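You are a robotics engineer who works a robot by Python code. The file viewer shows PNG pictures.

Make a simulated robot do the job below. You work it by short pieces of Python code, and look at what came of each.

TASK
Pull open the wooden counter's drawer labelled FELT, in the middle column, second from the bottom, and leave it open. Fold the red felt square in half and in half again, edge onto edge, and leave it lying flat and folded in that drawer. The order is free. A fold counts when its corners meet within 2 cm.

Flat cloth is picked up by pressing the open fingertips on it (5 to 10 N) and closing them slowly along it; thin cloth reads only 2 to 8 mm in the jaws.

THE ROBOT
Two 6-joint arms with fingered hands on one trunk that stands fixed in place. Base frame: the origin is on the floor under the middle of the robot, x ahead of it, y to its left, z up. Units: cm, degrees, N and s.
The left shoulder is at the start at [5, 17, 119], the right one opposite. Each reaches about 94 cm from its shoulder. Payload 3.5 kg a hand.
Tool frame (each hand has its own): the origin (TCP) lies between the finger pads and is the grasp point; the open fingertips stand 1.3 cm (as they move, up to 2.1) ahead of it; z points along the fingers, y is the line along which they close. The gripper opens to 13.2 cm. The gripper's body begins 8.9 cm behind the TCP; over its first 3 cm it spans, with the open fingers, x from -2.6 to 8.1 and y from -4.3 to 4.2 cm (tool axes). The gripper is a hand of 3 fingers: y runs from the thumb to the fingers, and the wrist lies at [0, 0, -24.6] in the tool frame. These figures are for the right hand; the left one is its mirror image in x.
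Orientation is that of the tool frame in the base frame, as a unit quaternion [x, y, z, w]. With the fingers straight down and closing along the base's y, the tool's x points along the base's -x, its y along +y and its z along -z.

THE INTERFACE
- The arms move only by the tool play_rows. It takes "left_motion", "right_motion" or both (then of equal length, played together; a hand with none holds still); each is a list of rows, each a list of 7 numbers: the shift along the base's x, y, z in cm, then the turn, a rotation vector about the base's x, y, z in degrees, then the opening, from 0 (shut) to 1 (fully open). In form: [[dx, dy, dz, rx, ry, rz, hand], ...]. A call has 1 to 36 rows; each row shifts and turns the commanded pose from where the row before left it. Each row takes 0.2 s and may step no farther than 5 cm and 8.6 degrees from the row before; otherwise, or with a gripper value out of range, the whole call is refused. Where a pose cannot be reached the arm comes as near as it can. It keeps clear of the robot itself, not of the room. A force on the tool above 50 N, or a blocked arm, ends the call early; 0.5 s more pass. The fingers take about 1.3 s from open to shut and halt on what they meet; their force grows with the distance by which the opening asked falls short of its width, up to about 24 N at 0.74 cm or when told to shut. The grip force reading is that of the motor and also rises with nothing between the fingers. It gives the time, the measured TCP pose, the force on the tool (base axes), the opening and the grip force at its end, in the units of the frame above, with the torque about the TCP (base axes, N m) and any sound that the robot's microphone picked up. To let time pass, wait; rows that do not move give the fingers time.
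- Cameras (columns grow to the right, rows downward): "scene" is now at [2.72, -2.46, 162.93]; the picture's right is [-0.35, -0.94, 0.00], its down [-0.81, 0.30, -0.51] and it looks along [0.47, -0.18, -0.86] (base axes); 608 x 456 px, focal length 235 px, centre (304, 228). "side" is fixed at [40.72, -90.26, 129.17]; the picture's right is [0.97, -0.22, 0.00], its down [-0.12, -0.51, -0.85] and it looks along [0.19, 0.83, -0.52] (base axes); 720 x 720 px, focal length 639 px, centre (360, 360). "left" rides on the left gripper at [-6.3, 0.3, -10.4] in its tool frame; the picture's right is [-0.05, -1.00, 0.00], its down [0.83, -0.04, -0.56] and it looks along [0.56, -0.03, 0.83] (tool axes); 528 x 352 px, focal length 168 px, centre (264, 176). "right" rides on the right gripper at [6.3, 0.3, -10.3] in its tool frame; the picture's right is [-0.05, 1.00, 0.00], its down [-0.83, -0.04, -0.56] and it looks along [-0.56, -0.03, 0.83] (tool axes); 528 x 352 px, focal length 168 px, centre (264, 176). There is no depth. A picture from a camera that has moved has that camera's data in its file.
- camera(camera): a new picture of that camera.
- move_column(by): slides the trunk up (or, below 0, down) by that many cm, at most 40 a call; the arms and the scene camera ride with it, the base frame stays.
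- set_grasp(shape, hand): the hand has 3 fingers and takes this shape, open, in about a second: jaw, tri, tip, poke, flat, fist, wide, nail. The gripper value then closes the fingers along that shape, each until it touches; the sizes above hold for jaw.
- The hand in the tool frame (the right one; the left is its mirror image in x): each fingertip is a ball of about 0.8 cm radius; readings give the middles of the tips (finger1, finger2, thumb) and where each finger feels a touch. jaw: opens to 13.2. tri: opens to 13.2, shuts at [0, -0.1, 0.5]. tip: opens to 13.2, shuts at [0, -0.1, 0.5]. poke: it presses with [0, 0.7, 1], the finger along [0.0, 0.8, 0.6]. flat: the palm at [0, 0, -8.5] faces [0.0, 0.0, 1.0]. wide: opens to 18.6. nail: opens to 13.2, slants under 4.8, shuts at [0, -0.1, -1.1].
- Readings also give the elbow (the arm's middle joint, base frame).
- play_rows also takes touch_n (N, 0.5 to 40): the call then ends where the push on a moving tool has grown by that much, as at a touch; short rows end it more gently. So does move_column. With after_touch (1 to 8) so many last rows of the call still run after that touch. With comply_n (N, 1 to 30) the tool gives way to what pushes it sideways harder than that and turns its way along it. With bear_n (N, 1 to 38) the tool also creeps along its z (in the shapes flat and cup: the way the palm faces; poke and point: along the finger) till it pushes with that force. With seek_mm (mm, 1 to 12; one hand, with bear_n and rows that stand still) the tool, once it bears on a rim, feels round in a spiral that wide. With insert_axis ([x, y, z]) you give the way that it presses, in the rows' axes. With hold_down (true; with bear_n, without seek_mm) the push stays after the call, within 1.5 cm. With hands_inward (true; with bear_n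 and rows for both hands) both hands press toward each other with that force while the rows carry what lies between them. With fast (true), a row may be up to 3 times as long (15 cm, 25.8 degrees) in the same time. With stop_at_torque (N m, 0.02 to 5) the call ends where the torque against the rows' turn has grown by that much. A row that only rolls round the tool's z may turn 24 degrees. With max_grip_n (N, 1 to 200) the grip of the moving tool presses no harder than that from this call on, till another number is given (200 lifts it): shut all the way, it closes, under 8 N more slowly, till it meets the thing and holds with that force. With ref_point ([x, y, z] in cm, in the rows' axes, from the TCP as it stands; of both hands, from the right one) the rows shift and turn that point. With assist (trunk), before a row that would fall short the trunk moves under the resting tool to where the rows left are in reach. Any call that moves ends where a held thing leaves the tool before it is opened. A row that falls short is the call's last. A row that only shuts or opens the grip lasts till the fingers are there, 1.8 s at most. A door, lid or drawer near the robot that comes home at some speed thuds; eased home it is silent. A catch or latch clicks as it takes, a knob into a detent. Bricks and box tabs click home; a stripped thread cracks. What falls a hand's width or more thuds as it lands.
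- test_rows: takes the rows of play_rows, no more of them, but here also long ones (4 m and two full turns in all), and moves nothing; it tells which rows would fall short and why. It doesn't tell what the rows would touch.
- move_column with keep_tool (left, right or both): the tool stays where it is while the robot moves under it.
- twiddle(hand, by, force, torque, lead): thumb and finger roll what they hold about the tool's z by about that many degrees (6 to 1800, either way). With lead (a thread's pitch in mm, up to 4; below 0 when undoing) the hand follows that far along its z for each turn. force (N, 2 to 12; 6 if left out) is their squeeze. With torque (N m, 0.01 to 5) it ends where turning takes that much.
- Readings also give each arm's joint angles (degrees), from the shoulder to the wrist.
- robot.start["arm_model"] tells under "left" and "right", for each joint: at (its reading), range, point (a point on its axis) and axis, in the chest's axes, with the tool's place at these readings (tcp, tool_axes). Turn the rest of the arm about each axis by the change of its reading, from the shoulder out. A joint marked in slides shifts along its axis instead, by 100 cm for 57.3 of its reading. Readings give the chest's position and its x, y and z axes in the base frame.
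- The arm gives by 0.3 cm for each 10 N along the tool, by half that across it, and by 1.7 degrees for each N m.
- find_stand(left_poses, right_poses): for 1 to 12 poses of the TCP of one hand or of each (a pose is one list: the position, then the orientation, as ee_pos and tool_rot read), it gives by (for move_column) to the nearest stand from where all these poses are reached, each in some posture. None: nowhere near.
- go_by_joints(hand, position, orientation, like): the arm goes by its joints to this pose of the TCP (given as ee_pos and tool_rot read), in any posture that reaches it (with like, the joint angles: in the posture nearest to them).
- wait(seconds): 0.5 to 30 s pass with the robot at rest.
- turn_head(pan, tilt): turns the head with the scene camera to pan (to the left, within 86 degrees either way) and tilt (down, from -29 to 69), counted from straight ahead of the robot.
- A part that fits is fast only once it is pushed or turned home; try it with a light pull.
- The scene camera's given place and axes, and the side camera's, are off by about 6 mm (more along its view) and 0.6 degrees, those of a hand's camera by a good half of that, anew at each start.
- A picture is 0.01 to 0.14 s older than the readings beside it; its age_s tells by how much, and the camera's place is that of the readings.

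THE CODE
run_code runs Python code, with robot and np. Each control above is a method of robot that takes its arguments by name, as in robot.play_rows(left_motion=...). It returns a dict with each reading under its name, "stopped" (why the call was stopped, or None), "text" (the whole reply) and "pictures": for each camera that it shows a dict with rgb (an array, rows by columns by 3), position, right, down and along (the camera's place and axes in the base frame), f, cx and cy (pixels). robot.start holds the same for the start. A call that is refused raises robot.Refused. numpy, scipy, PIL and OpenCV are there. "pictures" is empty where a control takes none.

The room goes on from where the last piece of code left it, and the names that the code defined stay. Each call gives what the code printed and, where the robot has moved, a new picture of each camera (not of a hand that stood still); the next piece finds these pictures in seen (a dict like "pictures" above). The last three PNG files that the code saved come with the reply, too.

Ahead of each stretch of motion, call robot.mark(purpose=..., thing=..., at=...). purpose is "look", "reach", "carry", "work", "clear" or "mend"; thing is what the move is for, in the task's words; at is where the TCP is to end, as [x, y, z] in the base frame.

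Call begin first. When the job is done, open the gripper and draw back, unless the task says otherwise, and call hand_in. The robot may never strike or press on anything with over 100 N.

Request:
begin()

```text
The code runs in /workdir/runs/start0.
clock: 0.0
left_ee_pos: [54.16, 21.44, 111.01]
left_tool_rot: [-0.001, 1.0, 0.0, 0.0]
left_contact_force: [0.3, -0.1, 0.4]
left_ft_torque: [0.03, 0.02, 0.0]
left_opening: 13.17
left_grasp_force: 0.1
left_shape: jaw
left_fingertips: [[-1.15, 7.5, 0.51], [1.19, 7.43, 0.48], [0.0, -7.47, 0.4]]
left_joint angles: [5.3, 108.9, 0.0, 5.8, 0.0, -108.9, 84.7]
left_elbow: [44.9, 20.8, 132.55]
right_ee_pos: [50.33, -33.55, 111.95]
right_tool_rot: [0.0, 1.0, 0.0, -0.001]
right_contact_force: [0.3, -0.2, -0.3]
right_ft_torque: [0.01, -0.01, 0.04]
right_opening: 13.18
right_grasp_force: 0.0
right_shape: jaw
right_fingertips: [[1.29, 7.48, 0.49], [-1.19, 7.42, 0.52], [-0.02, -7.53, 0.49]]
right_joint angles: [20.0, 110.3, 0.0, 5.3, 0.0, -110.3, -110.0]
right_elbow: [41.36, -30.21, 133.12]
trunk travel left (down, up): [-67.5, 3.5]
chest position: [0.16, 0.03, 118.95]
chest axes: [[1.0, 0.0, -0.0009], [0.0, 1.0, 0.0001], [0.0009, -0.0001, 1.0]]
head pan, tilt: [-20.3, 59.6]
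at 0 s; pictures: scene, right, left, side
```

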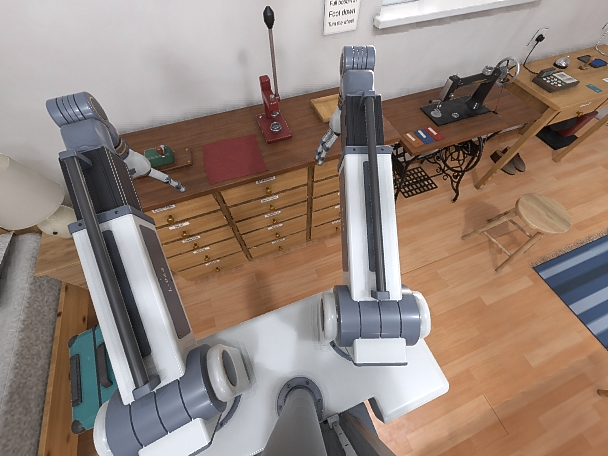

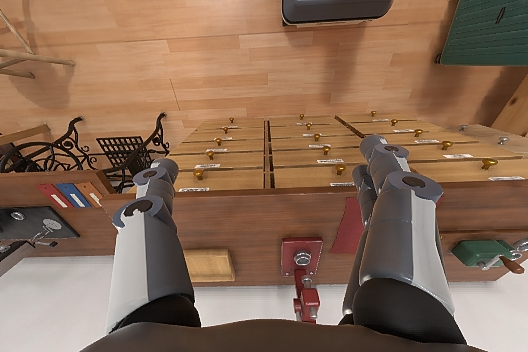

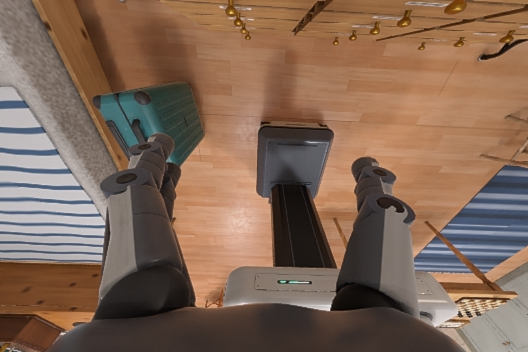

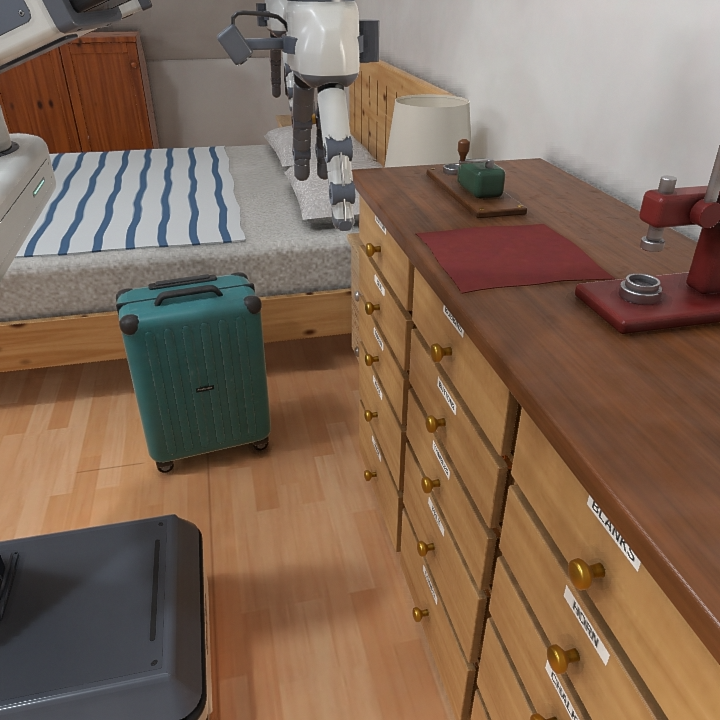

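```python
import numpy as np, cv2
from PIL import Image
st=robot.start
print(st.keys())
P0=st['pictures']
for k,p in P0.items():
    print(k,{a:(np.round(b,4).tolist() if a!='rgb' else b.shape) for a,b in p.items()})
print(st['arm_model'])
def crop(p,x0,y0,x1,y1,s,name):
    im=Image.fromarray(p['rgb'][y0:y1,x0:x1]).resize(((x1-x0)*s,(y1-y0)*s),Image.BICUBIC); im.save(name)
crop(P0['scene'],130,90,360,290,5,'a.png')
crop(P0['side'],340,150,720,420,3,'b.png')
crop(P0['side'],340,330,620,720,3,'c.png')
```

```text
dict_keys(['stopped', 'text', 'clock', 'left_ee_pos', 'left_tool_rot', 'left_contact_force', 'left_ft_torque', 'left_opening', 'left_grasp_force', 'left_shape', 'left_fingertips', 'left_joint angles', 'left_elbow', 'right_ee_pos', 'right_tool_rot', 'right_contact_force', 'right_ft_torque', 'right_opening', 'right_grasp_force', 'right_shape', 'right_fingertips', 'right_joint angles', 'right_elbow', 'trunk travel left (down, up)', 'chest position', 'chest axes', 'head pan, tilt', 'pictures', 'arm_model'])
scene {'position': [2.72, -2.46, 162.93], 'right': [-0.3468, -0.9379, 0.0002], 'down': [-0.809, 0.2991, -0.506], 'along': [0.4745, -0.1756, -0.8625], 'f': 235.2, 'cx': 304.0, 'cy': 228.0, 'age_s': 0.037, 'rgb': (456, 608, 3)}
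right {'position': [44.07, -33.21, 122.38], 'right': [0.0523, 0.9986, -0.0012], 'down': [0.831, -0.0429, 0.5547], 'along': [0.5539, -0.0301, -0.832], 'f': 167.9, 'cx': 264.0, 'cy': 176.0, 'age_s': 0.024, 'rgb': (352, 528, 3)}
left {'position': [60.48, 21.87, 121.4], 'right': [0.0515, -0.9987, -0.0011], 'down': [-0.8295, -0.0434, 0.5569], 'along': [-0.5561, -0.0278, -0.8306], 'f': 167.9, 'cx': 264.0, 'cy': 176.0, 'age_s': 0.034, 'rgb': (352, 528, 3)}
side {'position': [40.72, -90.26, 129.17], 'right': [0.9748, -0.2233, 0.0], 'down': [-0.1164, -0.5082, -0.8533], 'along': [0.1905, 0.8318, -0.5214], 'f': 638.6, 'cx': 360.0, 'cy': 360.0, 'age_s': 0.032, 'rgb': (720, 720, 3)}
{'left': {'at': [5.27, 108.88, 0.0, 5.75, -0.01, -108.87, 84.71], 'range': [[-107.0, 107.0], [38.0, 138.0], [0.0, 0.0], [0.0, 16.0], [-164.0, 164.0], [-115.0, 115.0], [-172.0, 172.0]], 'point': [[4.91, 17.02, -12.92], [4.9, 17.02, 0.08], [33.16, 19.63, 9.81], [44.5, 20.67, 13.71], [44.5, 20.67, 13.71], [53.92, 21.54, 16.95], [53.92, 21.54, 10.45]], 'axis': [[-0.0009, 0.0001, 1.0], [0.0919, -0.9958, 0.0002], [0.0, 0.0, 0.0], [0.9419, 0.087, 0.3243], [-0.9419, -0.087, -0.3243], [0.092, -0.9958, 0.0], [-0.001, -0.0001, 1.0]], 'slides': [False, False, False, True, False, False, False], 'tcp': [53.94, 21.55, -7.68], 'tool_axes': [[-1.0, 0.0003, -0.001], [0.0003, 1.0, 0.0001], [0.001, 0.0001, -1.0]]}, 'right': {'at': [19.96, 110.31, 0.0, 5.35, 0.0, -110.31, -109.96], 'range': [[-107.0, 107.0], [38.0, 138.0], [0.0, 0.0], [0.0, 16.0], [-164.0, 164.0], [-115.0, 115.0], [-172.0, 172.0]], 'point': [[4.91, -16.98, -12.92], [4.9, -16.98, 0.08], [31.33, -26.59, 10.52], [41.32, -30.21, 14.46], [41.32, -30.21, 14.46], [50.13, -33.41, 17.94], [50.14, -33.42, 11.44]], 'axis': [[0.0009, -0.0001, -1.0], [-0.3414, -0.9399, -0.0002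], [0.0, 0.0, 0.0], [0.8812, -0.3201, 0.3479], [0.8812, -0.3201, 0.3479], [-0.3414, -0.9399, -0.0001], [0.0008, -0.0002, -1.0]], 'slides': [False, False, False, True, False, False, False], 'tcp': [50.15, -33.42, -6.69], 'tool_axes': [[-1.0, 0.0001, -0.0008], [0.0001, 1.0, -0.0002], [0.0008, -0.0002, -1.0]]}}
at 0 s; pictures: a.png, b.png, c.png
```

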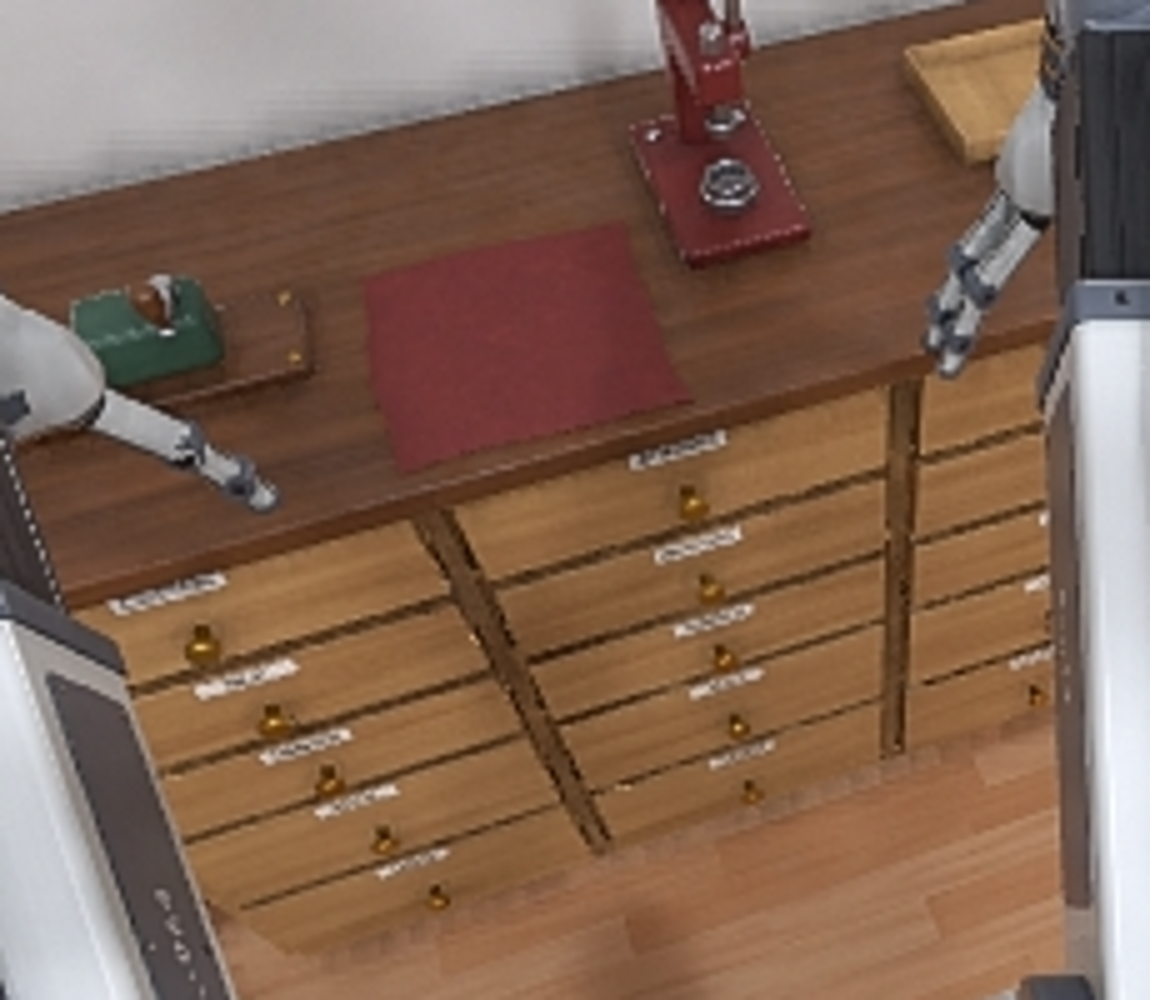

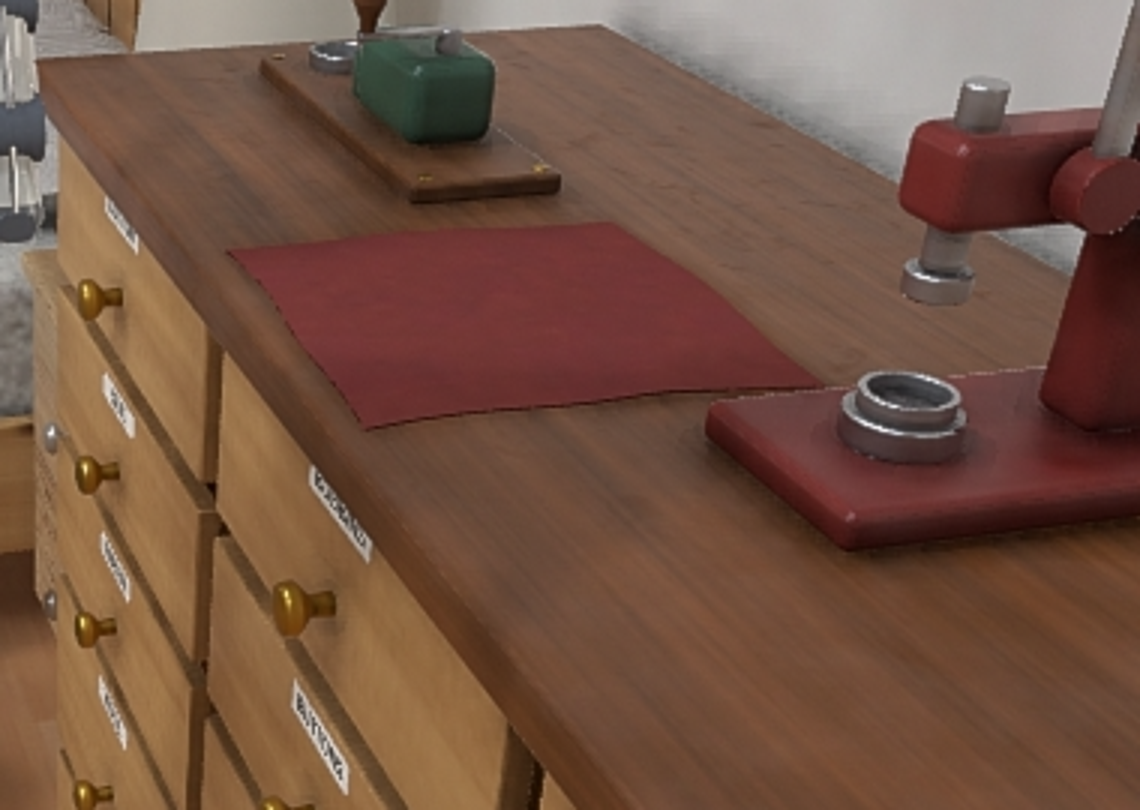

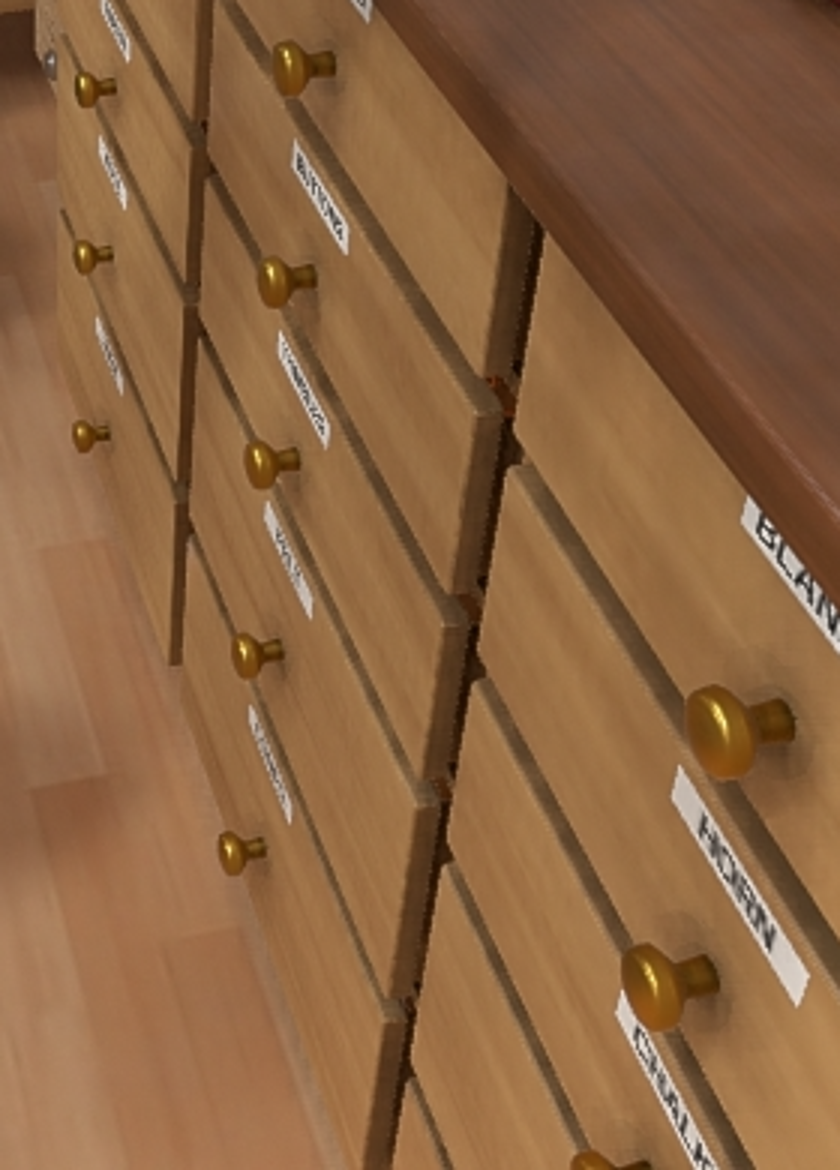

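```python
def ray(p,u,v):
    d=np.array(p['along'])+np.array(p['right'])*(u-p['cx'])/p['f']+np.array(p['down'])*(v-p['cy'])/p['f']
    return np.array(p['position'],float),d/np.linalg.norm(d)
def tri(*obs):
    A=np.zeros((3,3));b=np.zeros(3);R=[]
    for p,u,v in obs:
        o,d=ray(p,u,v);M=np.eye(3)-np.outer(d,d);A+=M;b+=M@o;R.append((o,M))
    x=np.linalg.solve(A,b)
    return x,[round(float(np.linalg.norm(M@(x-o))),2) for o,M in R]
def onz(p,u,v,z):
    o,d=ray(p,u,v);return o+d*(z-o[2])/d[2]
def onx(p,u,v,x):
    o,d=ray(p,u,v);return o+d*(x-o[0])/d[0]
def proj(p,X):
    d=np.array(X,float)-np.array(p['position']);z=d@np.array(p['along'])
    return np.array([p['cx']+p['f']*(d@np.array(p['right']))/z,p['cy']+p['f']*(d@np.array(p['down']))/z])
np.set_printoptions(precision=2,suppress=True)
sc=P0['scene'];sd=P0['side']
A=lambda u,v:(sc,130+u/5,90+v/5)
B=lambda u,v:(sd,340+u/3,150+v/3)
C=lambda u,v:(sd,340+u/3,330+v/3)
for n,a,b in [('NL',(398,473),(227,251)),('NR',(693,402),(366,429)),('FR',(626,225),(824,386)),('FL',(362,278),(612,223))]:
    print(n,*tri(A(*a),B(*b)))
for a,b in zip([(692,503),(709,590),(723,659),(738,727),(751,793)],[(289,68),(274,281),(260,465),(246,655),(233,853)]):
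    print('knob',*tri(A(*a),C(*b)))
print('press',*tri(A(692,262),B(708,420)),*tri(A(809,232),B(848,530)))
print('board',*tri(A(312,368),B(412,190)),*tri(A(303,290),B(558,175)))
crop(P0['right'],150,90,528,330,3,'a.png')
crop(P0['left'],200,0,528,100,4,'b.png')
```

```text
NL [74.19 11.22 90.28] [0.42, 0.42]
NR [ 73.57 -13.05  90.19] [0.38, 0.38]
FR [ 97.5  -13.33  90.08] [0.3, 0.3]
FL [98.22 10.72 90.28] [0.44, 0.44]
knob [ 71.39 -11.12  79.8 ] [0.79, 0.79]
knob [ 71.44 -11.11  66.24] [0.8, 0.8]
knob [ 71.47 -11.17  53.  ] [0.9, 0.9]
knob [ 71.42 -11.33  37.41] [0.92, 0.92]
knob [ 71.57 -11.37  18.4 ] [1.0, 1.0]
press [ 88.83 -17.45  91.18] [0.49, 0.49] [ 89.1  -28.58  91.15] [0.46, 0.46]
board [87.35 16.03 91.3 ] [0.32, 0.32] [96.69 15.51 91.74] [0.34, 0.34]
at 0 s; pictures: a.png, b.png
```

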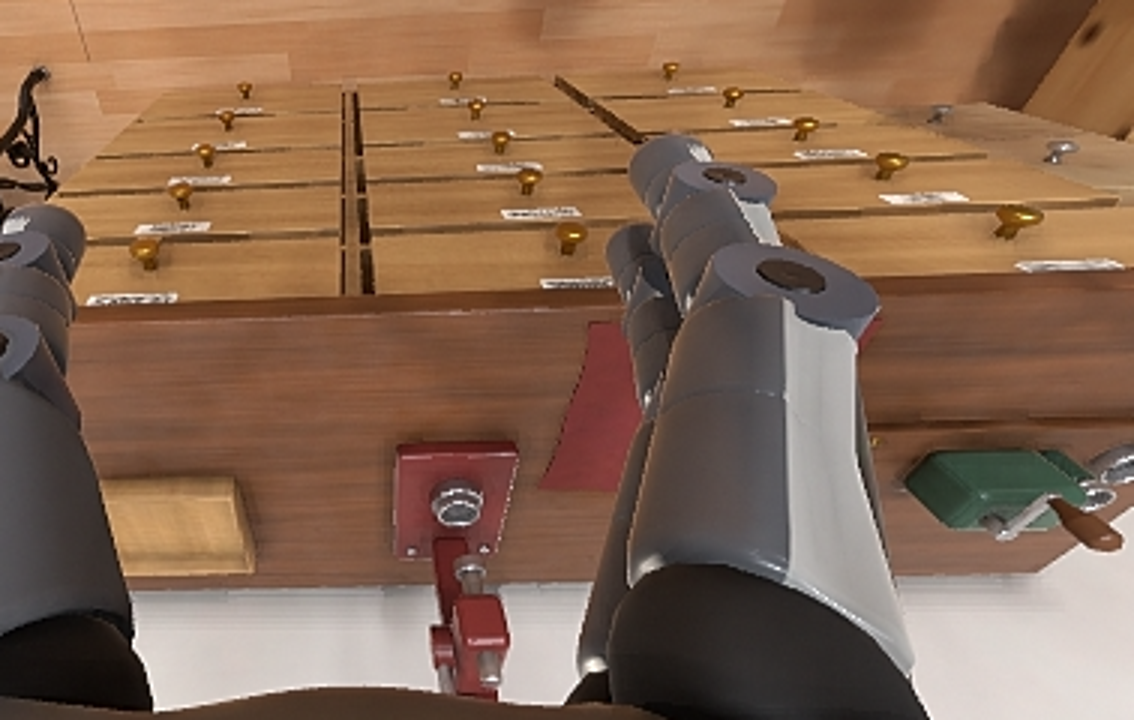

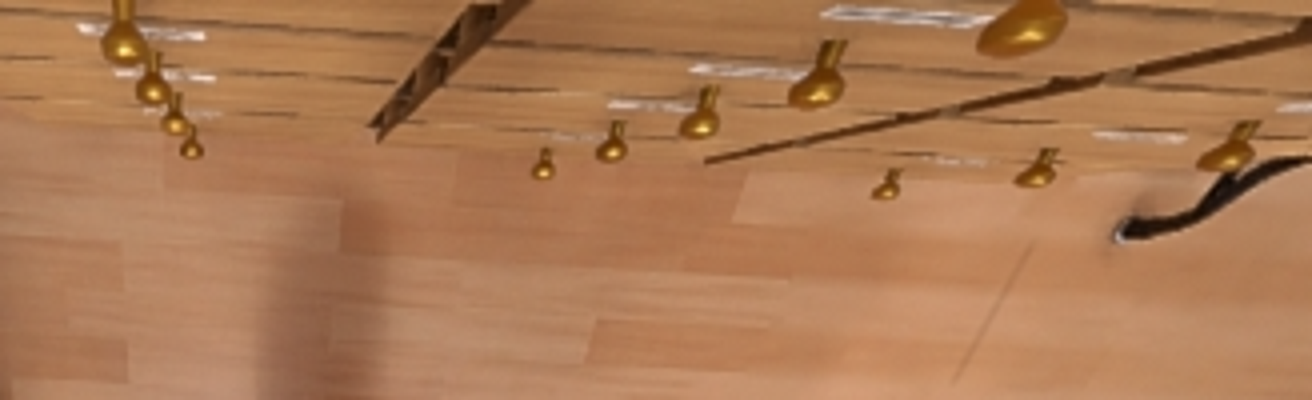

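```python
from scipy.spatial.transform import Rotation as Ro
from scipy.optimize import least_squares
rt=P0['right'];lf=P0['left']
Rr=lambda u,v:(rt,150+u/3,90+v/3)
Ll=lambda u,v:(lf,200+u/4,v/4)
obs={
'm1':[A(692,503),C(289,68),Rr(570,232)],
'm2':[A(709,590),C(274,281),Rr(529,177),Ll(817,92)],
'm3':[A(723,659),C(260,465),Rr(501,138),Ll(700,125)],
'm4':[A(738,727),C(246,655),Rr(477,105),Ll(611,150)],
'm5':[A(751,793),C(233,853),Rr(456,77),Ll(543,171)],
'l1':[A(203,650),B(91,300),Rr(1019,216)],
'l2':[A(273,721),C(88,-65),Rr(891,163),Ll(124,43)],
'l3':[A(329,781),C(88,90),Rr(806,125),Ll(152,90)],
'l4':[A(384,842),C(86,257),Rr(733,94),Ll(175,124)],
'l5':[A(436,897),C(84,436),Rr(670,68),Ll(191,149)],
'r1':[C(720,731),Rr(146,250)],
'r2':[C(652,987),Rr(180,191)],
'NL':[A(398,473),B(227,251)],
'NR':[A(693,402),B(366,429),Rr(589,323)],
'FR':[A(626,225),B(824,386),Rr(540,488)],
'FL':[A(362,278),B(612,223)],
}
obs['l2']=[A(273,721),B(89,475),Rr(891,163),Ll(124,43)]
cams=[sc,sd,rt,lf]
def adj(p,d):
    q=dict(p);R=Ro.from_rotvec(np.radians(d[3:])).as_matrix()
    q['position']=np.array(p['position'])+d[:3]
    for k in('right','down','along'):q[k]=R@np.array(p[k])
    return q
names=list(obs)
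x0=np.concatenate([np.zeros(24)]+[tri(*obs[n])[0] for n in names])
sig=np.array([[.45]*3+[.4]*3]*2+[[.25]*3+[.25]*3]*2).ravel()
def res(x):
    cs={id(c):adj(c,x[6*i:6*i+6]) for i,c in enumerate(cams)}
    r=list(x[:24]/sig)
    for j,n in enumerate(names):
        X=x[24+3*j:27+3*j]
        for p,u,v in obs[n]: r+=list((proj(cs[id(p)],X)-[u-.5,v-.5]+OFF)/0.5)
    return np.array(r)
for OFF in (0,-0.5):
    s=least_squares(res,x0);print(OFF,s.cost);print(s.x[:24].reshape(4,6))
    for j,n in enumerate(names):print(n,s.x[24+3*j:27+3*j])
CAL=s.x[:24].reshape(4,6)
sc2,sd2,rt2,lf2=[adj(c,CAL[i]) for i,c in enumerate(cams)]
print('base',tri((lf2,259,128),(rt2,392,10)),tri((lf2,333,131),(rt2,283,15)))
print('edge scene',[onz(sc2,130+u/5,90+v/5,90) for u,v in [(430,490),(700,413),(900,357)]])
print('edge side',[onz(sd2,340+u/3,150+v/3,90) for u,v in [(38,62),(230,295),(540,700)]])
```

```text
0 14.083074031295517
[[-0.53 -0.32  0.27 -0.24  0.58 -0.38]
 [-0.09  0.28 -0.36 -0.07 -0.23 -0.06]
 [ 0.15  0.06 -0.04  0.    0.01  0.29]
 [ 0.04 -0.04  0.07 -0.16 -0.06 -0.19]]
m1 [ 70.47 -12.16  79.79]
m2 [ 70.57 -12.08  66.4 ]
m3 [ 70.6  -12.09  53.24]
m4 [ 70.65 -12.08  37.61]
m5 [ 70.74 -12.16  18.78]
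l1 [70.63 30.57 79.58]
l2 [70.66 30.23 66.38]
l3 [70.66 30.22 53.25]
l4 [70.64 30.07 37.66]
l5 [70.73 30.   18.87]
r1 [ 70.57 -54.34  79.68]
r2 [ 70.5  -54.48  66.51]
NL [73.6  10.26 90.17]
NR [ 72.86 -14.03  90.27]
FR [ 96.51 -14.28  90.28]
FL [97.22  9.52 90.32]
-0.5 12.243530879446055
[[-0.43 -0.3   0.21 -0.2   0.45 -0.33]
 [-0.05  0.33 -0.35 -0.02 -0.21 -0.02]
 [ 0.08 -0.01 -0.   -0.09  0.11  0.26]
 [ 0.07 -0.    0.05 -0.07 -0.13 -0.17]]
m1 [ 70.48 -12.15  79.81]
m2 [ 70.58 -12.07  66.43]
m3 [ 70.6  -12.09  53.29]
m4 [ 70.64 -12.08  37.68]
m5 [ 70.72 -12.17  18.89]
l1 [70.64 30.57 79.58]
l2 [70.68 30.24 66.38]
l3 [70.66 30.22 53.27]
l4 [70.64 30.06 37.71]
l5 [70.72 29.97 18.94]
r1 [ 70.54 -54.34  79.77]
r2 [ 70.47 -54.47  66.63]
NL [73.62 10.28 90.18]
NR [ 72.87 -14.02  90.28]
FR [ 96.5  -14.26  90.3 ]
FL [97.23  9.55 90.32]
base (array([27.43, 23.47, 20.23]), [0.6, 0.6]) (array([ 26.16, -23.99,  15.78]), [0.8, 0.8])
edge scene [array([71.11,  8.22, 90.  ]), array([ 71.54, -14.21,  90.  ]), array([ 71.77, -32.14,  90.  ])]
edge side [array([71.82, 52.7 , 90.  ]), array([71.91,  4.18, 90.  ]), array([ 71.14, -36.63,  90.  ])]
at 0 s; pictures: none, as the robot has not moved
```

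```python
R0=Ro.from_quat([0,1,0,0])
def ori(tilt=0,yaw=0,roll=0):
    # yaw about z first, then tilt forward (about -y), then roll about x
    return Ro.from_rotvec([np.radians(roll),0,0])*Ro.from_rotvec([0,-np.radians(tilt),0])*Ro.from_rotvec([0,0,np.radians(yaw)])*R0
def pose(p,R): return list(map(float,p))+list(map(float,R.as_quat()))
for t in (45,55,65,75):
    for pull in (24,30,34):
        r=robot.find_stand(left_poses=[pose([71,-12.1,37.7],ori(t)),pose([71-pull/2,-12.1,37.7],ori(t)),pose([71-pull,-12.1,37.7],ori(t))])
        print(t,pull,r['text'][:200].replace('\n',' | '))
for x,t in [(74,0),(74.5,0),(75,2),(75.5,3),(76,4)]:
    r=robot.find_stand(left_poses=[pose([x,8,91.5],ori(t,-90))],right_poses=[pose([x,-11.8,91.5],ori(t,-90))])
    print(x,t,r['text'][:200].replace('\n',' | '))
```

```text
45 24 by: -40.0
45 30 by: -30.0
45 34 by: -30.0
55 24 by: -40.0
55 30 by: -30.0
55 34 by: -30.0
65 24 by: -40.0
65 30 by: None
65 34 by: None
75 24 by: -50.0
75 30 by: -40.0
75 34 by: -40.0
74 0 by: None
74.5 0 by: None
75 2 by: None
75.5 3 by: None
76 4 by: None
at 0 s; pictures: scene, side
```

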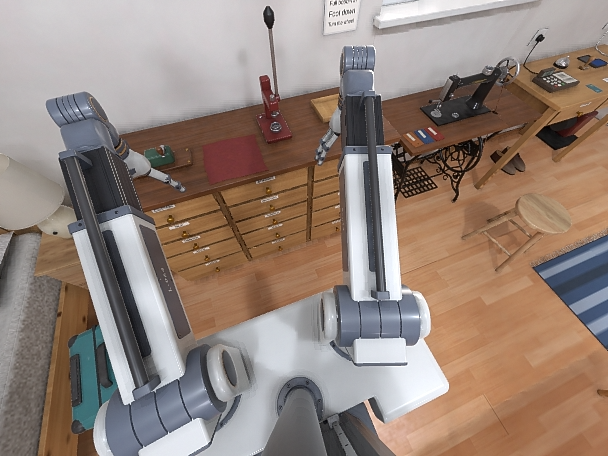

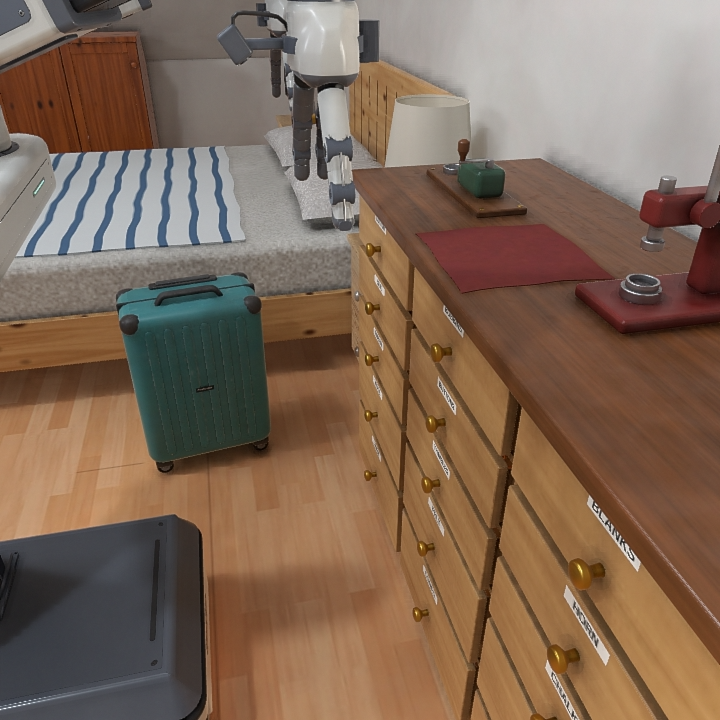

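```python
LAST=dict(robot.start)
def cur(h,r=None):
    r=r or LAST
    return np.array(r[h+'_ee_pos'],float),Ro.from_quat(r[h+'_tool_rot'])
def onerow(h,p,R,g=1.0,frm=None):
    p0,Ra=frm or cur(h)
    return list(map(float,np.array(p)-p0))+list(map(float,np.degrees((R*Ra.inv()).as_rotvec())))+[g]
for x,t in [(72,0),(73,0),(74,0),(74.5,0),(75,2),(75.5,3),(76,4)]:
    for h,y in(('left',8),('right',-11.8)):
        r=robot.test_rows(**{h+'_motion':[onerow(h,[x,y,91.5],ori(t,-90))]})
        print(x,t,h,r['text'][:400].replace('\n',' | '))
r=robot.test_rows(left_motion=[onerow('left',[73,8,91.5],ori(0,-90),.4)],right_motion=[onerow('right',[73,-11.8,91.5],ori(0,-90),.4)])
print(r['text'])
```

```text
72 0 left every row is in reach | left fingertips at the last pose, as now bent (base frame): [[79.3, 6.9, 91.2], [79.3, 9.3, 91.2], [64.4, 8.1, 91.3]]
72 0 right every row is in reach | right fingertips at the last pose, as now bent (base frame): [[79.3, -10.5, 91.2], [79.3, -12.9, 91.2], [64.4, -11.7, 91.3]]
73 0 left every row is in reach | left fingertips at the last pose, as now bent (base frame): [[80.3, 6.9, 91.2], [80.3, 9.3, 91.2], [65.4, 8.1, 91.3]]
73 0 right every row is in reach | right fingertips at the last pose, as now bent (base frame): [[80.3, -10.5, 91.2], [80.3, -12.9, 91.2], [65.4, -11.7, 91.3]]
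74 0 left every row is in reach | left fingertips at the last pose, as now bent (base frame): [[81.3, 6.9, 91.2], [81.3, 9.3, 91.2], [66.4, 8.1, 91.3]]
74 0 right every row is in reach | right fingertips at the last pose, as now bent (base frame): [[81.3, -10.5, 91.2], [81.3, -12.9, 91.2], [66.4, -11.7, 91.3]]
74.5 0 left every row is in reach | left fingertips at the last pose, as now bent (base frame): [[81.8, 6.9, 91.2], [81.8, 9.3, 91.2], [66.9, 8.1, 91.3]]
74.5 0 right every row is in reach | right fingertips at the last pose, as now bent (base frame): [[81.8, -10.5, 91.2], [81.8, -12.9, 91.2], [66.9, -11.7, 91.3]]
75 2 left every row is in reach | left fingertips at the last pose, as now bent (base frame): [[82.3, 6.9, 91.5], [82.3, 9.3, 91.5], [67.4, 8.1, 91.0]]
75 2 right every row is in reach | right fingertips at the last pose, as now bent (base frame): [[82.3, -10.5, 91.5], [82.3, -12.9, 91.5], [67.4, -11.7, 91.1]]
75.5 3 left every row is in reach | left fingertips at the last pose, as now bent (base frame): [[82.8, 6.9, 91.6], [82.8, 9.3, 91.6], [67.9, 8.1, 90.9]]
75.5 3 right every row is in reach | right fingertips at the last pose, as now bent (base frame): [[82.8, -10.5, 91.6], [82.8, -12.9, 91.6], [67.9, -11.7, 90.9]]
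76 4 left every row is in reach | left fingertips at the last pose, as now bent (base frame): [[83.3, 6.9, 91.7], [83.3, 9.3, 91.7], [68.4, 8.1, 90.8]]
76 4 right every row is in reach | right fingertips at the last pose, as now bent (base frame): [[83.3, -10.5, 91.7], [83.3, -12.9, 91.8], [68.5, -11.7, 90.8]]
every row is in reach
left fingertips at the last pose, as now bent (base frame): [[80.3, 6.9, 91.2], [80.3, 9.3, 91.2], [65.4, 8.1, 91.3]]
right fingertips at the last pose, as now bent (base frame): [[80.3, -10.5, 91.2], [80.3, -12.9, 91.2], [65.4, -11.7, 91.3]]
at 0 s; pictures: scene, side
```

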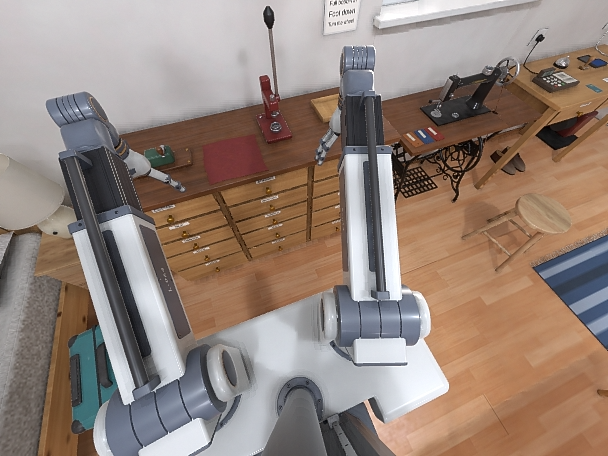

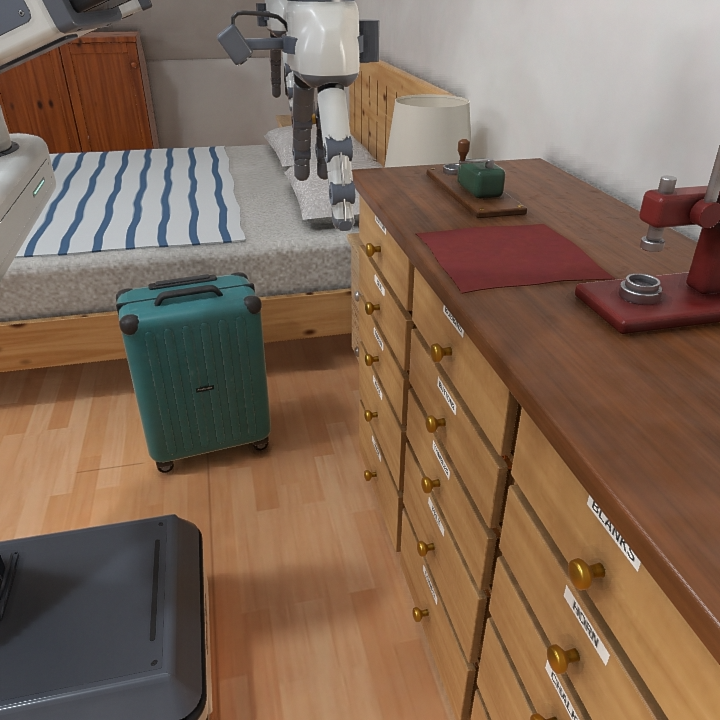

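```python
from scipy.spatial.transform import Slerp
def show(r,hs=('left','right')):
    print('stopped',r.get('stopped'),'clock',r.get('clock'))
    for h in hs:
        p,R=cur(h,r)
        print(h,'pos',p,'z',R.apply([0,0,1]),'y',R.apply([0,1,0]),'F',r[h+'_contact_force'],'T',r[h+'_ft_torque'],'open',r[h+'_opening'],'grip',r[h+'_grasp_force'])
        print('   tips',r[h+'_fingertips'],'J',r[h+'_joint angles'],{k:v for k,v in r.items() if k.startswith(h) and 'touch' in k})
def do(f,hs=('left','right'),**k):
    global LAST
    r=f(**k);LAST=r;show(r,hs);return r
def path(wps,n,ease=True):
    """wps: list of (p,R,g); returns n rows along a smooth curve through them"""
    from scipy.interpolate import PchipInterpolator
    Ps=np.array([w[0] for w in wps],float);G=np.array([w[2] for w in wps],float)
    Rs=Ro.concatenate([w[1] for w in wps])
    seg=[max(np.linalg.norm(Ps[i+1]-Ps[i])/5,np.degrees((Rs[i+1]*Rs[i].inv()).magnitude())/8.6,0.05) for i in range(len(wps)-1)]
    T=np.r_[0,np.cumsum(seg)];T/=T[-1]
    return _rows(T,Ps,Rs,G,n,ease)
def _rows(T,Ps,Rs,G,n,ease):
    from scipy.interpolate import PchipInterpolator
    if ease:
        v=np.minimum(1,np.minimum(np.arange(n)+.7,n-np.arange(n)-.3)/2.2)
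    else: v=np.ones(n)
    s=np.r_[0,np.cumsum(v)];s=np.clip(s/s[-1],0,1)
    P=PchipInterpolator(T,Ps)(s);Rr_=Slerp(T,Rs)(s);g=np.interp(s,T,G)
    return [list(map(float,P[i+1]-P[i]))+list(map(float,np.degrees((Rr_[i+1]*Rr_[i].inv()).as_rotvec())))+[float(np.clip(g[i+1],0,1))] for i in range(n)]
def chk(rows):
    a=np.array(rows);return round(np.linalg.norm(a[:,:3],axis=1).max(),2),round(np.linalg.norm(a[:,3:6],axis=1).max(),2)
KN=np.array([70.64,-12.08,37.68])
Rk=ori(55);pre=KN-9*Rk.apply([0,0,1])
robot.mark(purpose='reach',thing='drawer labelled FELT',at=pre.tolist())
do(robot.move_column,by=-35)
p,R=cur('left')
rows=path([(p,R,1),(pre,Rk,.45)],15)
print(chk(rows));t=robot.test_rows(left_motion=rows);print(t['text'])
if 'every row is in reach' in t['text']: r=do(robot.play_rows,left_motion=rows)
```

```text
stopped None clock 4.7
left pos [54.17 21.46 76.18] z [-0. -0. -1.] y [-0.  1.  0.] F [-0.4, -0.1, -0.2] T [-0.02, -0.01, -0.02] open 13.17 grip 0.0
   tips [[-1.15, 7.5, 0.51], [1.19, 7.43, 0.48], [0.0, -7.47, 0.4]] J [5.3, 108.8, 0.0, 5.8, 0.0, -108.8, 84.7] {}
right pos [ 50.37 -33.4   77.17] z [-0.  0. -1.] y [0. 1. 0.] F [0.9, -0.5, 0.0] T [-0.05, -0.01, 0.01] open 13.18 grip 0.0
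   tips [[1.29, 7.48, 0.49], [-1.19, 7.42, 0.52], [-0.02, -7.53, 0.49]] J [19.9, 110.2, 0.0, 5.3, 0.0, -110.3, -109.9] {}
(np.float64(3.65), np.float64(4.18))
left hand would fall short: row 15 (row 15: joint 6 at its end (1 is at the shoulder); short by 1.3 cm and 2.0 degrees; another posture of the arm reaches the last pose; with assist the robot looks for a place from which the rows are in reach)
left fingertips at the last pose, as now bent (base frame): [[64.2, -4.6, 43.6], [62.9, -4.6, 41.6], [63.4, -19.5, 42.6]]
at 5 s; pictures: scene, right, left, side
```

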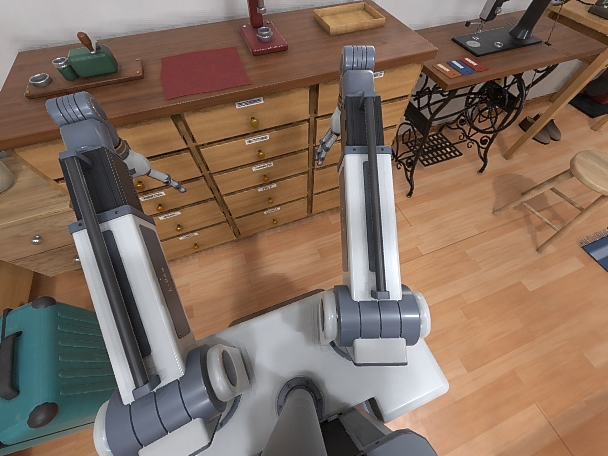

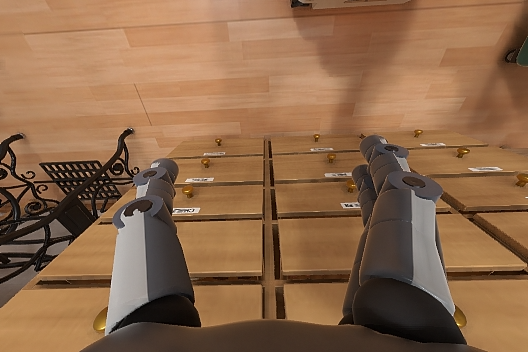

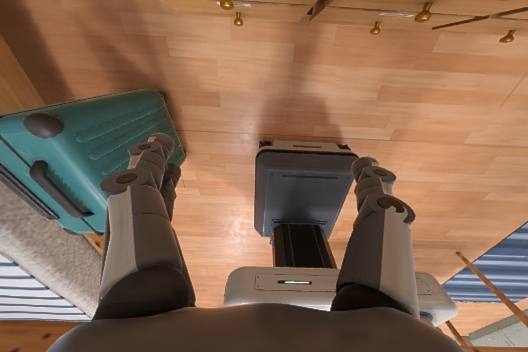

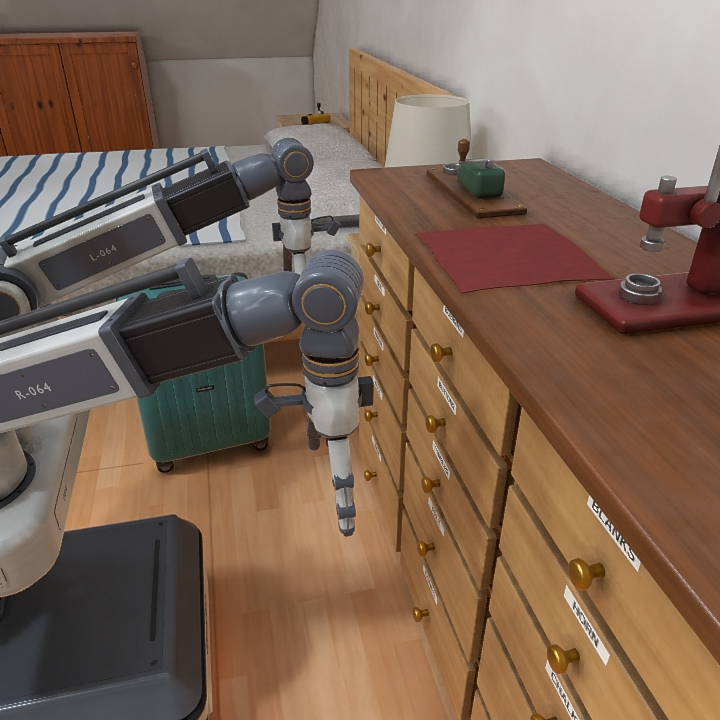

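```python
AM=robot.start['arm_model']
def fk(h,q,chest):
    m=AM[h];p=np.array(m['tcp'],float);R=np.array(m['tool_axes'],float).T
    for i in range(6,-1,-1):
        ax=np.array(m['axis'][i],float);d=q[i]-m['at'][i]
        if not ax.any():continue
        ax/=np.linalg.norm(ax)
        if m['slides'][i]: p=p+ax*d*100/57.3
        else:
            Q=Ro.from_rotvec(ax*np.radians(d)).as_matrix();pt=np.array(m['point'][i]);p=pt+Q@(p-pt);R=Q@R
    return p+np.array(chest),Ro.from_matrix(R)
IDX=[0,1,3,4,5,6]
def ik(h,p,R,q0,chest):
    q=np.array(q0,float)
    def f(x):
        q[IDX]=x;a,b=fk(h,q,chest);return np.r_[a-p,np.degrees((b*R.inv()).as_rotvec())*.4]
    s=least_squares(f,q[IDX].copy());q[IDX]=s.x;return q.copy()
def track(h,poses,q0,chest):
    out=[];q=q0
    for p,R in poses:q=ik(h,p,R,q,chest);out.append(q)
    return np.array(out)
def interp(a,b,n):
    S=Slerp([0,1],Ro.concatenate([a[1],b[1]]));return [(np.array(a[0])+(np.array(b[0])-a[0])*s,S(s)) for s in np.linspace(0,1,n+1)[1:]]
ch=LAST['chest position'];print(ch,fk('left',LAST['left_joint angles'],ch)[0])
for t,roll in [(55,0),(45,0),(55,30),(55,-30),(55,60),(55,-60),(65,30),(65,60),(65,-30),(65,90)]:
    Rk=ori(t,0,roll);pre=KN-9*Rk.apply([0,0,1])
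    ps=interp(cur('left'),(pre,Rk),8)+interp((pre,Rk),(KN,Rk),1)+interp((KN,Rk),(KN-[30,0,0],Rk),3)
    Q=track('left',ps,LAST['left_joint angles'],ch)
    print(t,roll,'z',Rk.apply([0,0,1]));print(Q[7:][:,IDX].round(0))
crop(seen['right'],280,110,400,230,8,'a.png');crop(seen['scene'],200,90,330,240,7,'b.png')
```

```text
[-0.06, -0.04, 84.14] [53.98 21.54 76.42]
55 0 z [ 0.82  0.   -0.57]
[[-37.  60.   8. -70. -32. 181.]
 [-33.  59.  12. -73. -27. 181.]
 [-39.  55.   8. -79. -32. 192.]
 [-49.  50.   5. -81. -38. 202.]
 [-62.  45.   2. -79. -47. 211.]]
45 0 z [ 0.71  0.   -0.71]
[[-35.  66.   8. -44. -35. 155.]
 [-31.  63.  12. -46. -30. 155.]
 [-37.  59.   8. -54. -32. 167.]
 [-46.  54.   5. -60. -36. 181.]
 [-58.  50.   2. -64. -42. 195.]]
55 30 z [ 0.82  0.29 -0.5 ]
[[-45.  61.  11. -72. -56. 161.]
 [-38.  59.  15. -75. -49. 161.]
 [-45.  56.  11. -75. -54. 167.]
 [-55.  52.   8. -74. -60. 174.]
 [-67.  49.   6. -69. -68. 181.]]
55 -30 z [ 0.82 -0.29 -0.5 ]
[[ -27.   55.    6. -126.   -8.  255.]
 [ -26.   56.   11. -127.   -7.  255.]
 [ -32.   51.    7. -129.  -14.  262.]
 [ -41.   45.    4. -126.  -23.  264.]
 [ -55.   38.    1. -116.  -34.  266.]]
55 60 z [ 0.82  0.5  -0.29]
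[[-50.  58.  16. -80. -74. 144.]
 [-42.  57.  18. -84. -67. 144.]
 [-49.  54.  15. -82. -73. 149.]
 [-58.  51.  12. -77. -79. 153.]
 [-69.  48.  10. -71. -87. 158.]]
55 -60 z [ 0.82 -0.5  -0.29]
[[-18.  47.   7. 152. -28.  -4.]
 [-20.  51.  12. 154. -24.  -4.]
 [-25.  45.   8. 168. -29. -17.]
 [-33.  38.   5. 183. -36. -27.]
 [-47.  30.   2. 202. -45. -37.]]
65 30 z [ 0.91  0.21 -0.37]
[[-46.  56.  11. -88. -53. 175.]
 [-38.  56.  14. -92. -47. 175.]
 [-46.  52.  11. -91. -53. 180.]
 [-56.  48.   8. -87. -60. 185.]
 [-69.  44.   6. -80. -69. 190.]]
65 60 z [ 0.91  0.37 -0.21]
[[-50.  54.  14. -91. -68. 152.]
 [-41.  54.  17. -95. -61. 152.]
 [-49.  51.  13. -92. -67. 155.]
 [-58.  47.  11. -87. -75. 159.]
 [-71.  44.   9. -80. -83. 163.]]
65 -30 z [ 0.91 -0.21 -0.37]
[[ -32.   51.    7. -133.  -24.  265.]
 [ -29.   53.   12. -135.  -21.  265.]
 [ -36.   48.    8. -131.  -28.  266.]
 [ -46.   42.    5. -125.  -37.  266.]
 [ -61.   36.    3. -113.  -48.  267.]]
65 90 z [ 0.91  0.42 -0.  ]
[[ -51.   50.   18.  -99.  -79.  131.]
 [ -42.   52.   19. -105.  -72.  131.]
 [ -50.   48.   16. -100.  -79.  133.]
 [ -59.   45.   13.  -94.  -86.  136.]
 [ -71.   42.   12.  -85.  -94.  138.]]
at 5 s; pictures: a.png, b.png
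```

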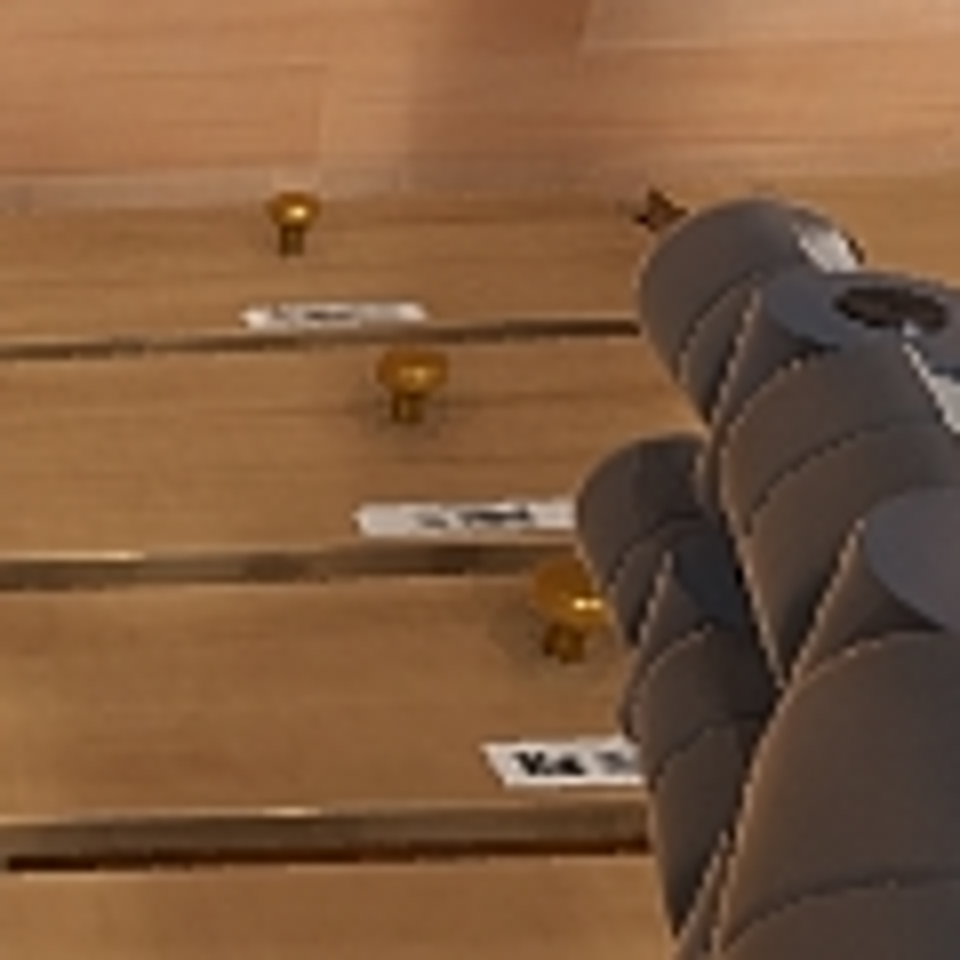

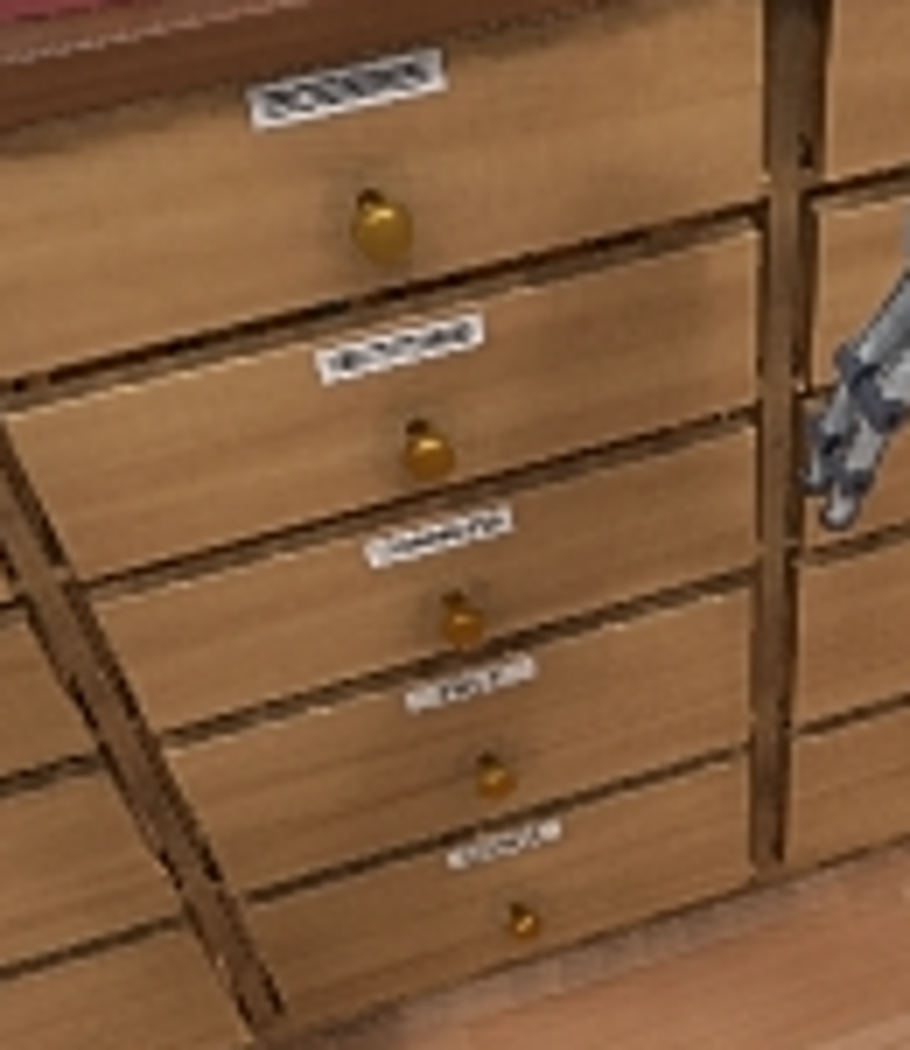

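```python
def test_way(h,wps,g=.45):
    rows=[];f=cur(h)
    for w in wps: rows.append(onerow(h,w[0],w[1],g,f));f=(np.array(w[0]),w[1])
    return robot.test_rows(**{h+'_motion':rows})['text'].split('\n')[0]
p,R=cur('left')
for t,roll in [(60,0),(65,15),(70,15),(70,30),(75,30),(70,0),(80,30)]:
    Rk=ori(t,-180,roll);pre=KN-9*Rk.apply([0,0,1])
    mid=((p+pre)/2,ori(t/2,-90,roll/2))
    W=[mid,(pre,Rk),(KN,Rk),(KN-[20,0,0],Rk),(KN-[26,0,0],Rk),(KN-[30,0,0],Rk),(KN-[34,0,0],Rk)]
    ps=interp((p,R),mid,4)+interp(mid,W[1],4)+W[2:]
    Q=track('left',ps,LAST['left_joint angles'],ch)
    print(t,roll,test_way('left',W));print(Q[7:][:,IDX].round(0))
```

```text
60 0 every row is in reach
[[-38.  58.   8. -84. -33.  14.]
 [-33.  57.  12. -87. -28.  14.]
 [-50.  48.   5. -90. -41.  31.]
 [-58.  45.   4. -88. -47.  35.]
 [-64.  43.   3. -85. -51.  38.]
 [-70.  42.   2. -82. -55.  40.]]
65 15 every row is in reach
[[-43.  56.   9. -90. -44.   9.]
 [-36.  56.  13. -93. -39.   9.]
 [-54.  47.   7. -90. -53.  20.]
 [-61.  45.   5. -87. -58.  23.]
 [-67.  43.   5. -84. -62.  25.]
 [-73.  42.   4. -80. -66.  27.]]
70 15 every row is in reach
[[ -43.   53.   10.  -99.  -46.   18.]
 [ -36.   54.   13. -103.  -40.   18.]
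 [ -54.   45.    7.  -97.  -55.   26.]
 [ -62.   43.    6.  -93.  -61.   28.]
 [ -68.   41.    5.  -89.  -65.   30.]
 [ -75.   40.    5.  -85.  -69.   31.]]
70 30 every row is in reach
[[ -46.   53.   11.  -96.  -53.    2.]
 [ -38.   54.   14. -101.  -46.    2.]
 [ -56.   46.    8.  -94.  -61.   10.]
 [ -63.   43.    7.  -89.  -66.   12.]
 [ -69.   42.    6.  -86.  -70.   14.]
 [ -75.   41.    6.  -81.  -74.   15.]]
75 30 every row is in reach
[[ -45.   50.   11. -105.  -53.    9.]
 [ -38.   52.   14. -109.  -47.    9.]
 [ -56.   44.    8. -101.  -62.   15.]
 [ -64.   41.    7.  -95.  -68.   17.]
 [ -70.   40.    7.  -91.  -72.   18.]
 [ -76.   39.    6.  -87.  -76.   19.]]
70 0 left hand would fall short: row 1, 2 (row 1: joint 3 at its end (1 is at the shoulder); short by 5.9 cm and 23.0 degrees; another posture of the arm reaches the last pose; with assist the robot looks for a place from which the rows are in reach)
[[ -40.   52.    9. -106.  -39.   36.]
 [ -34.   54.   13. -109.  -34.   36.]
 [ -52.   44.    6. -103.  -50.   44.]
 [ -60.   41.    5.  -99.  -56.   46.]
 [ -67.   40.    4.  -95.  -60.   47.]
 [ -73.   38.    4.  -90.  -64.   49.]]
80 30 left hand would fall short: row 1, 7 (row 1: joint 3 at its end (1 is at the shoulder); short by 3.5 cm and 15.0 degrees; the last pose is in reach with the trunk moved by -5.0 cm; with assist the robot looks for a place from which the rows are in reach)
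[[ -44.   48.   11. -113.  -55.   16.]
 [ -37.   50.   15. -118.  -48.   16.]
 [ -55.   41.    9. -107.  -64.   20.]
 [ -64.   39.    8. -101.  -70.   21.]
 [ -70.   38.    7.  -97.  -74.   22.]
 [ -76.   37.    7.  -92.  -78.   22.]]
at 5 s; pictures: scene, side
```

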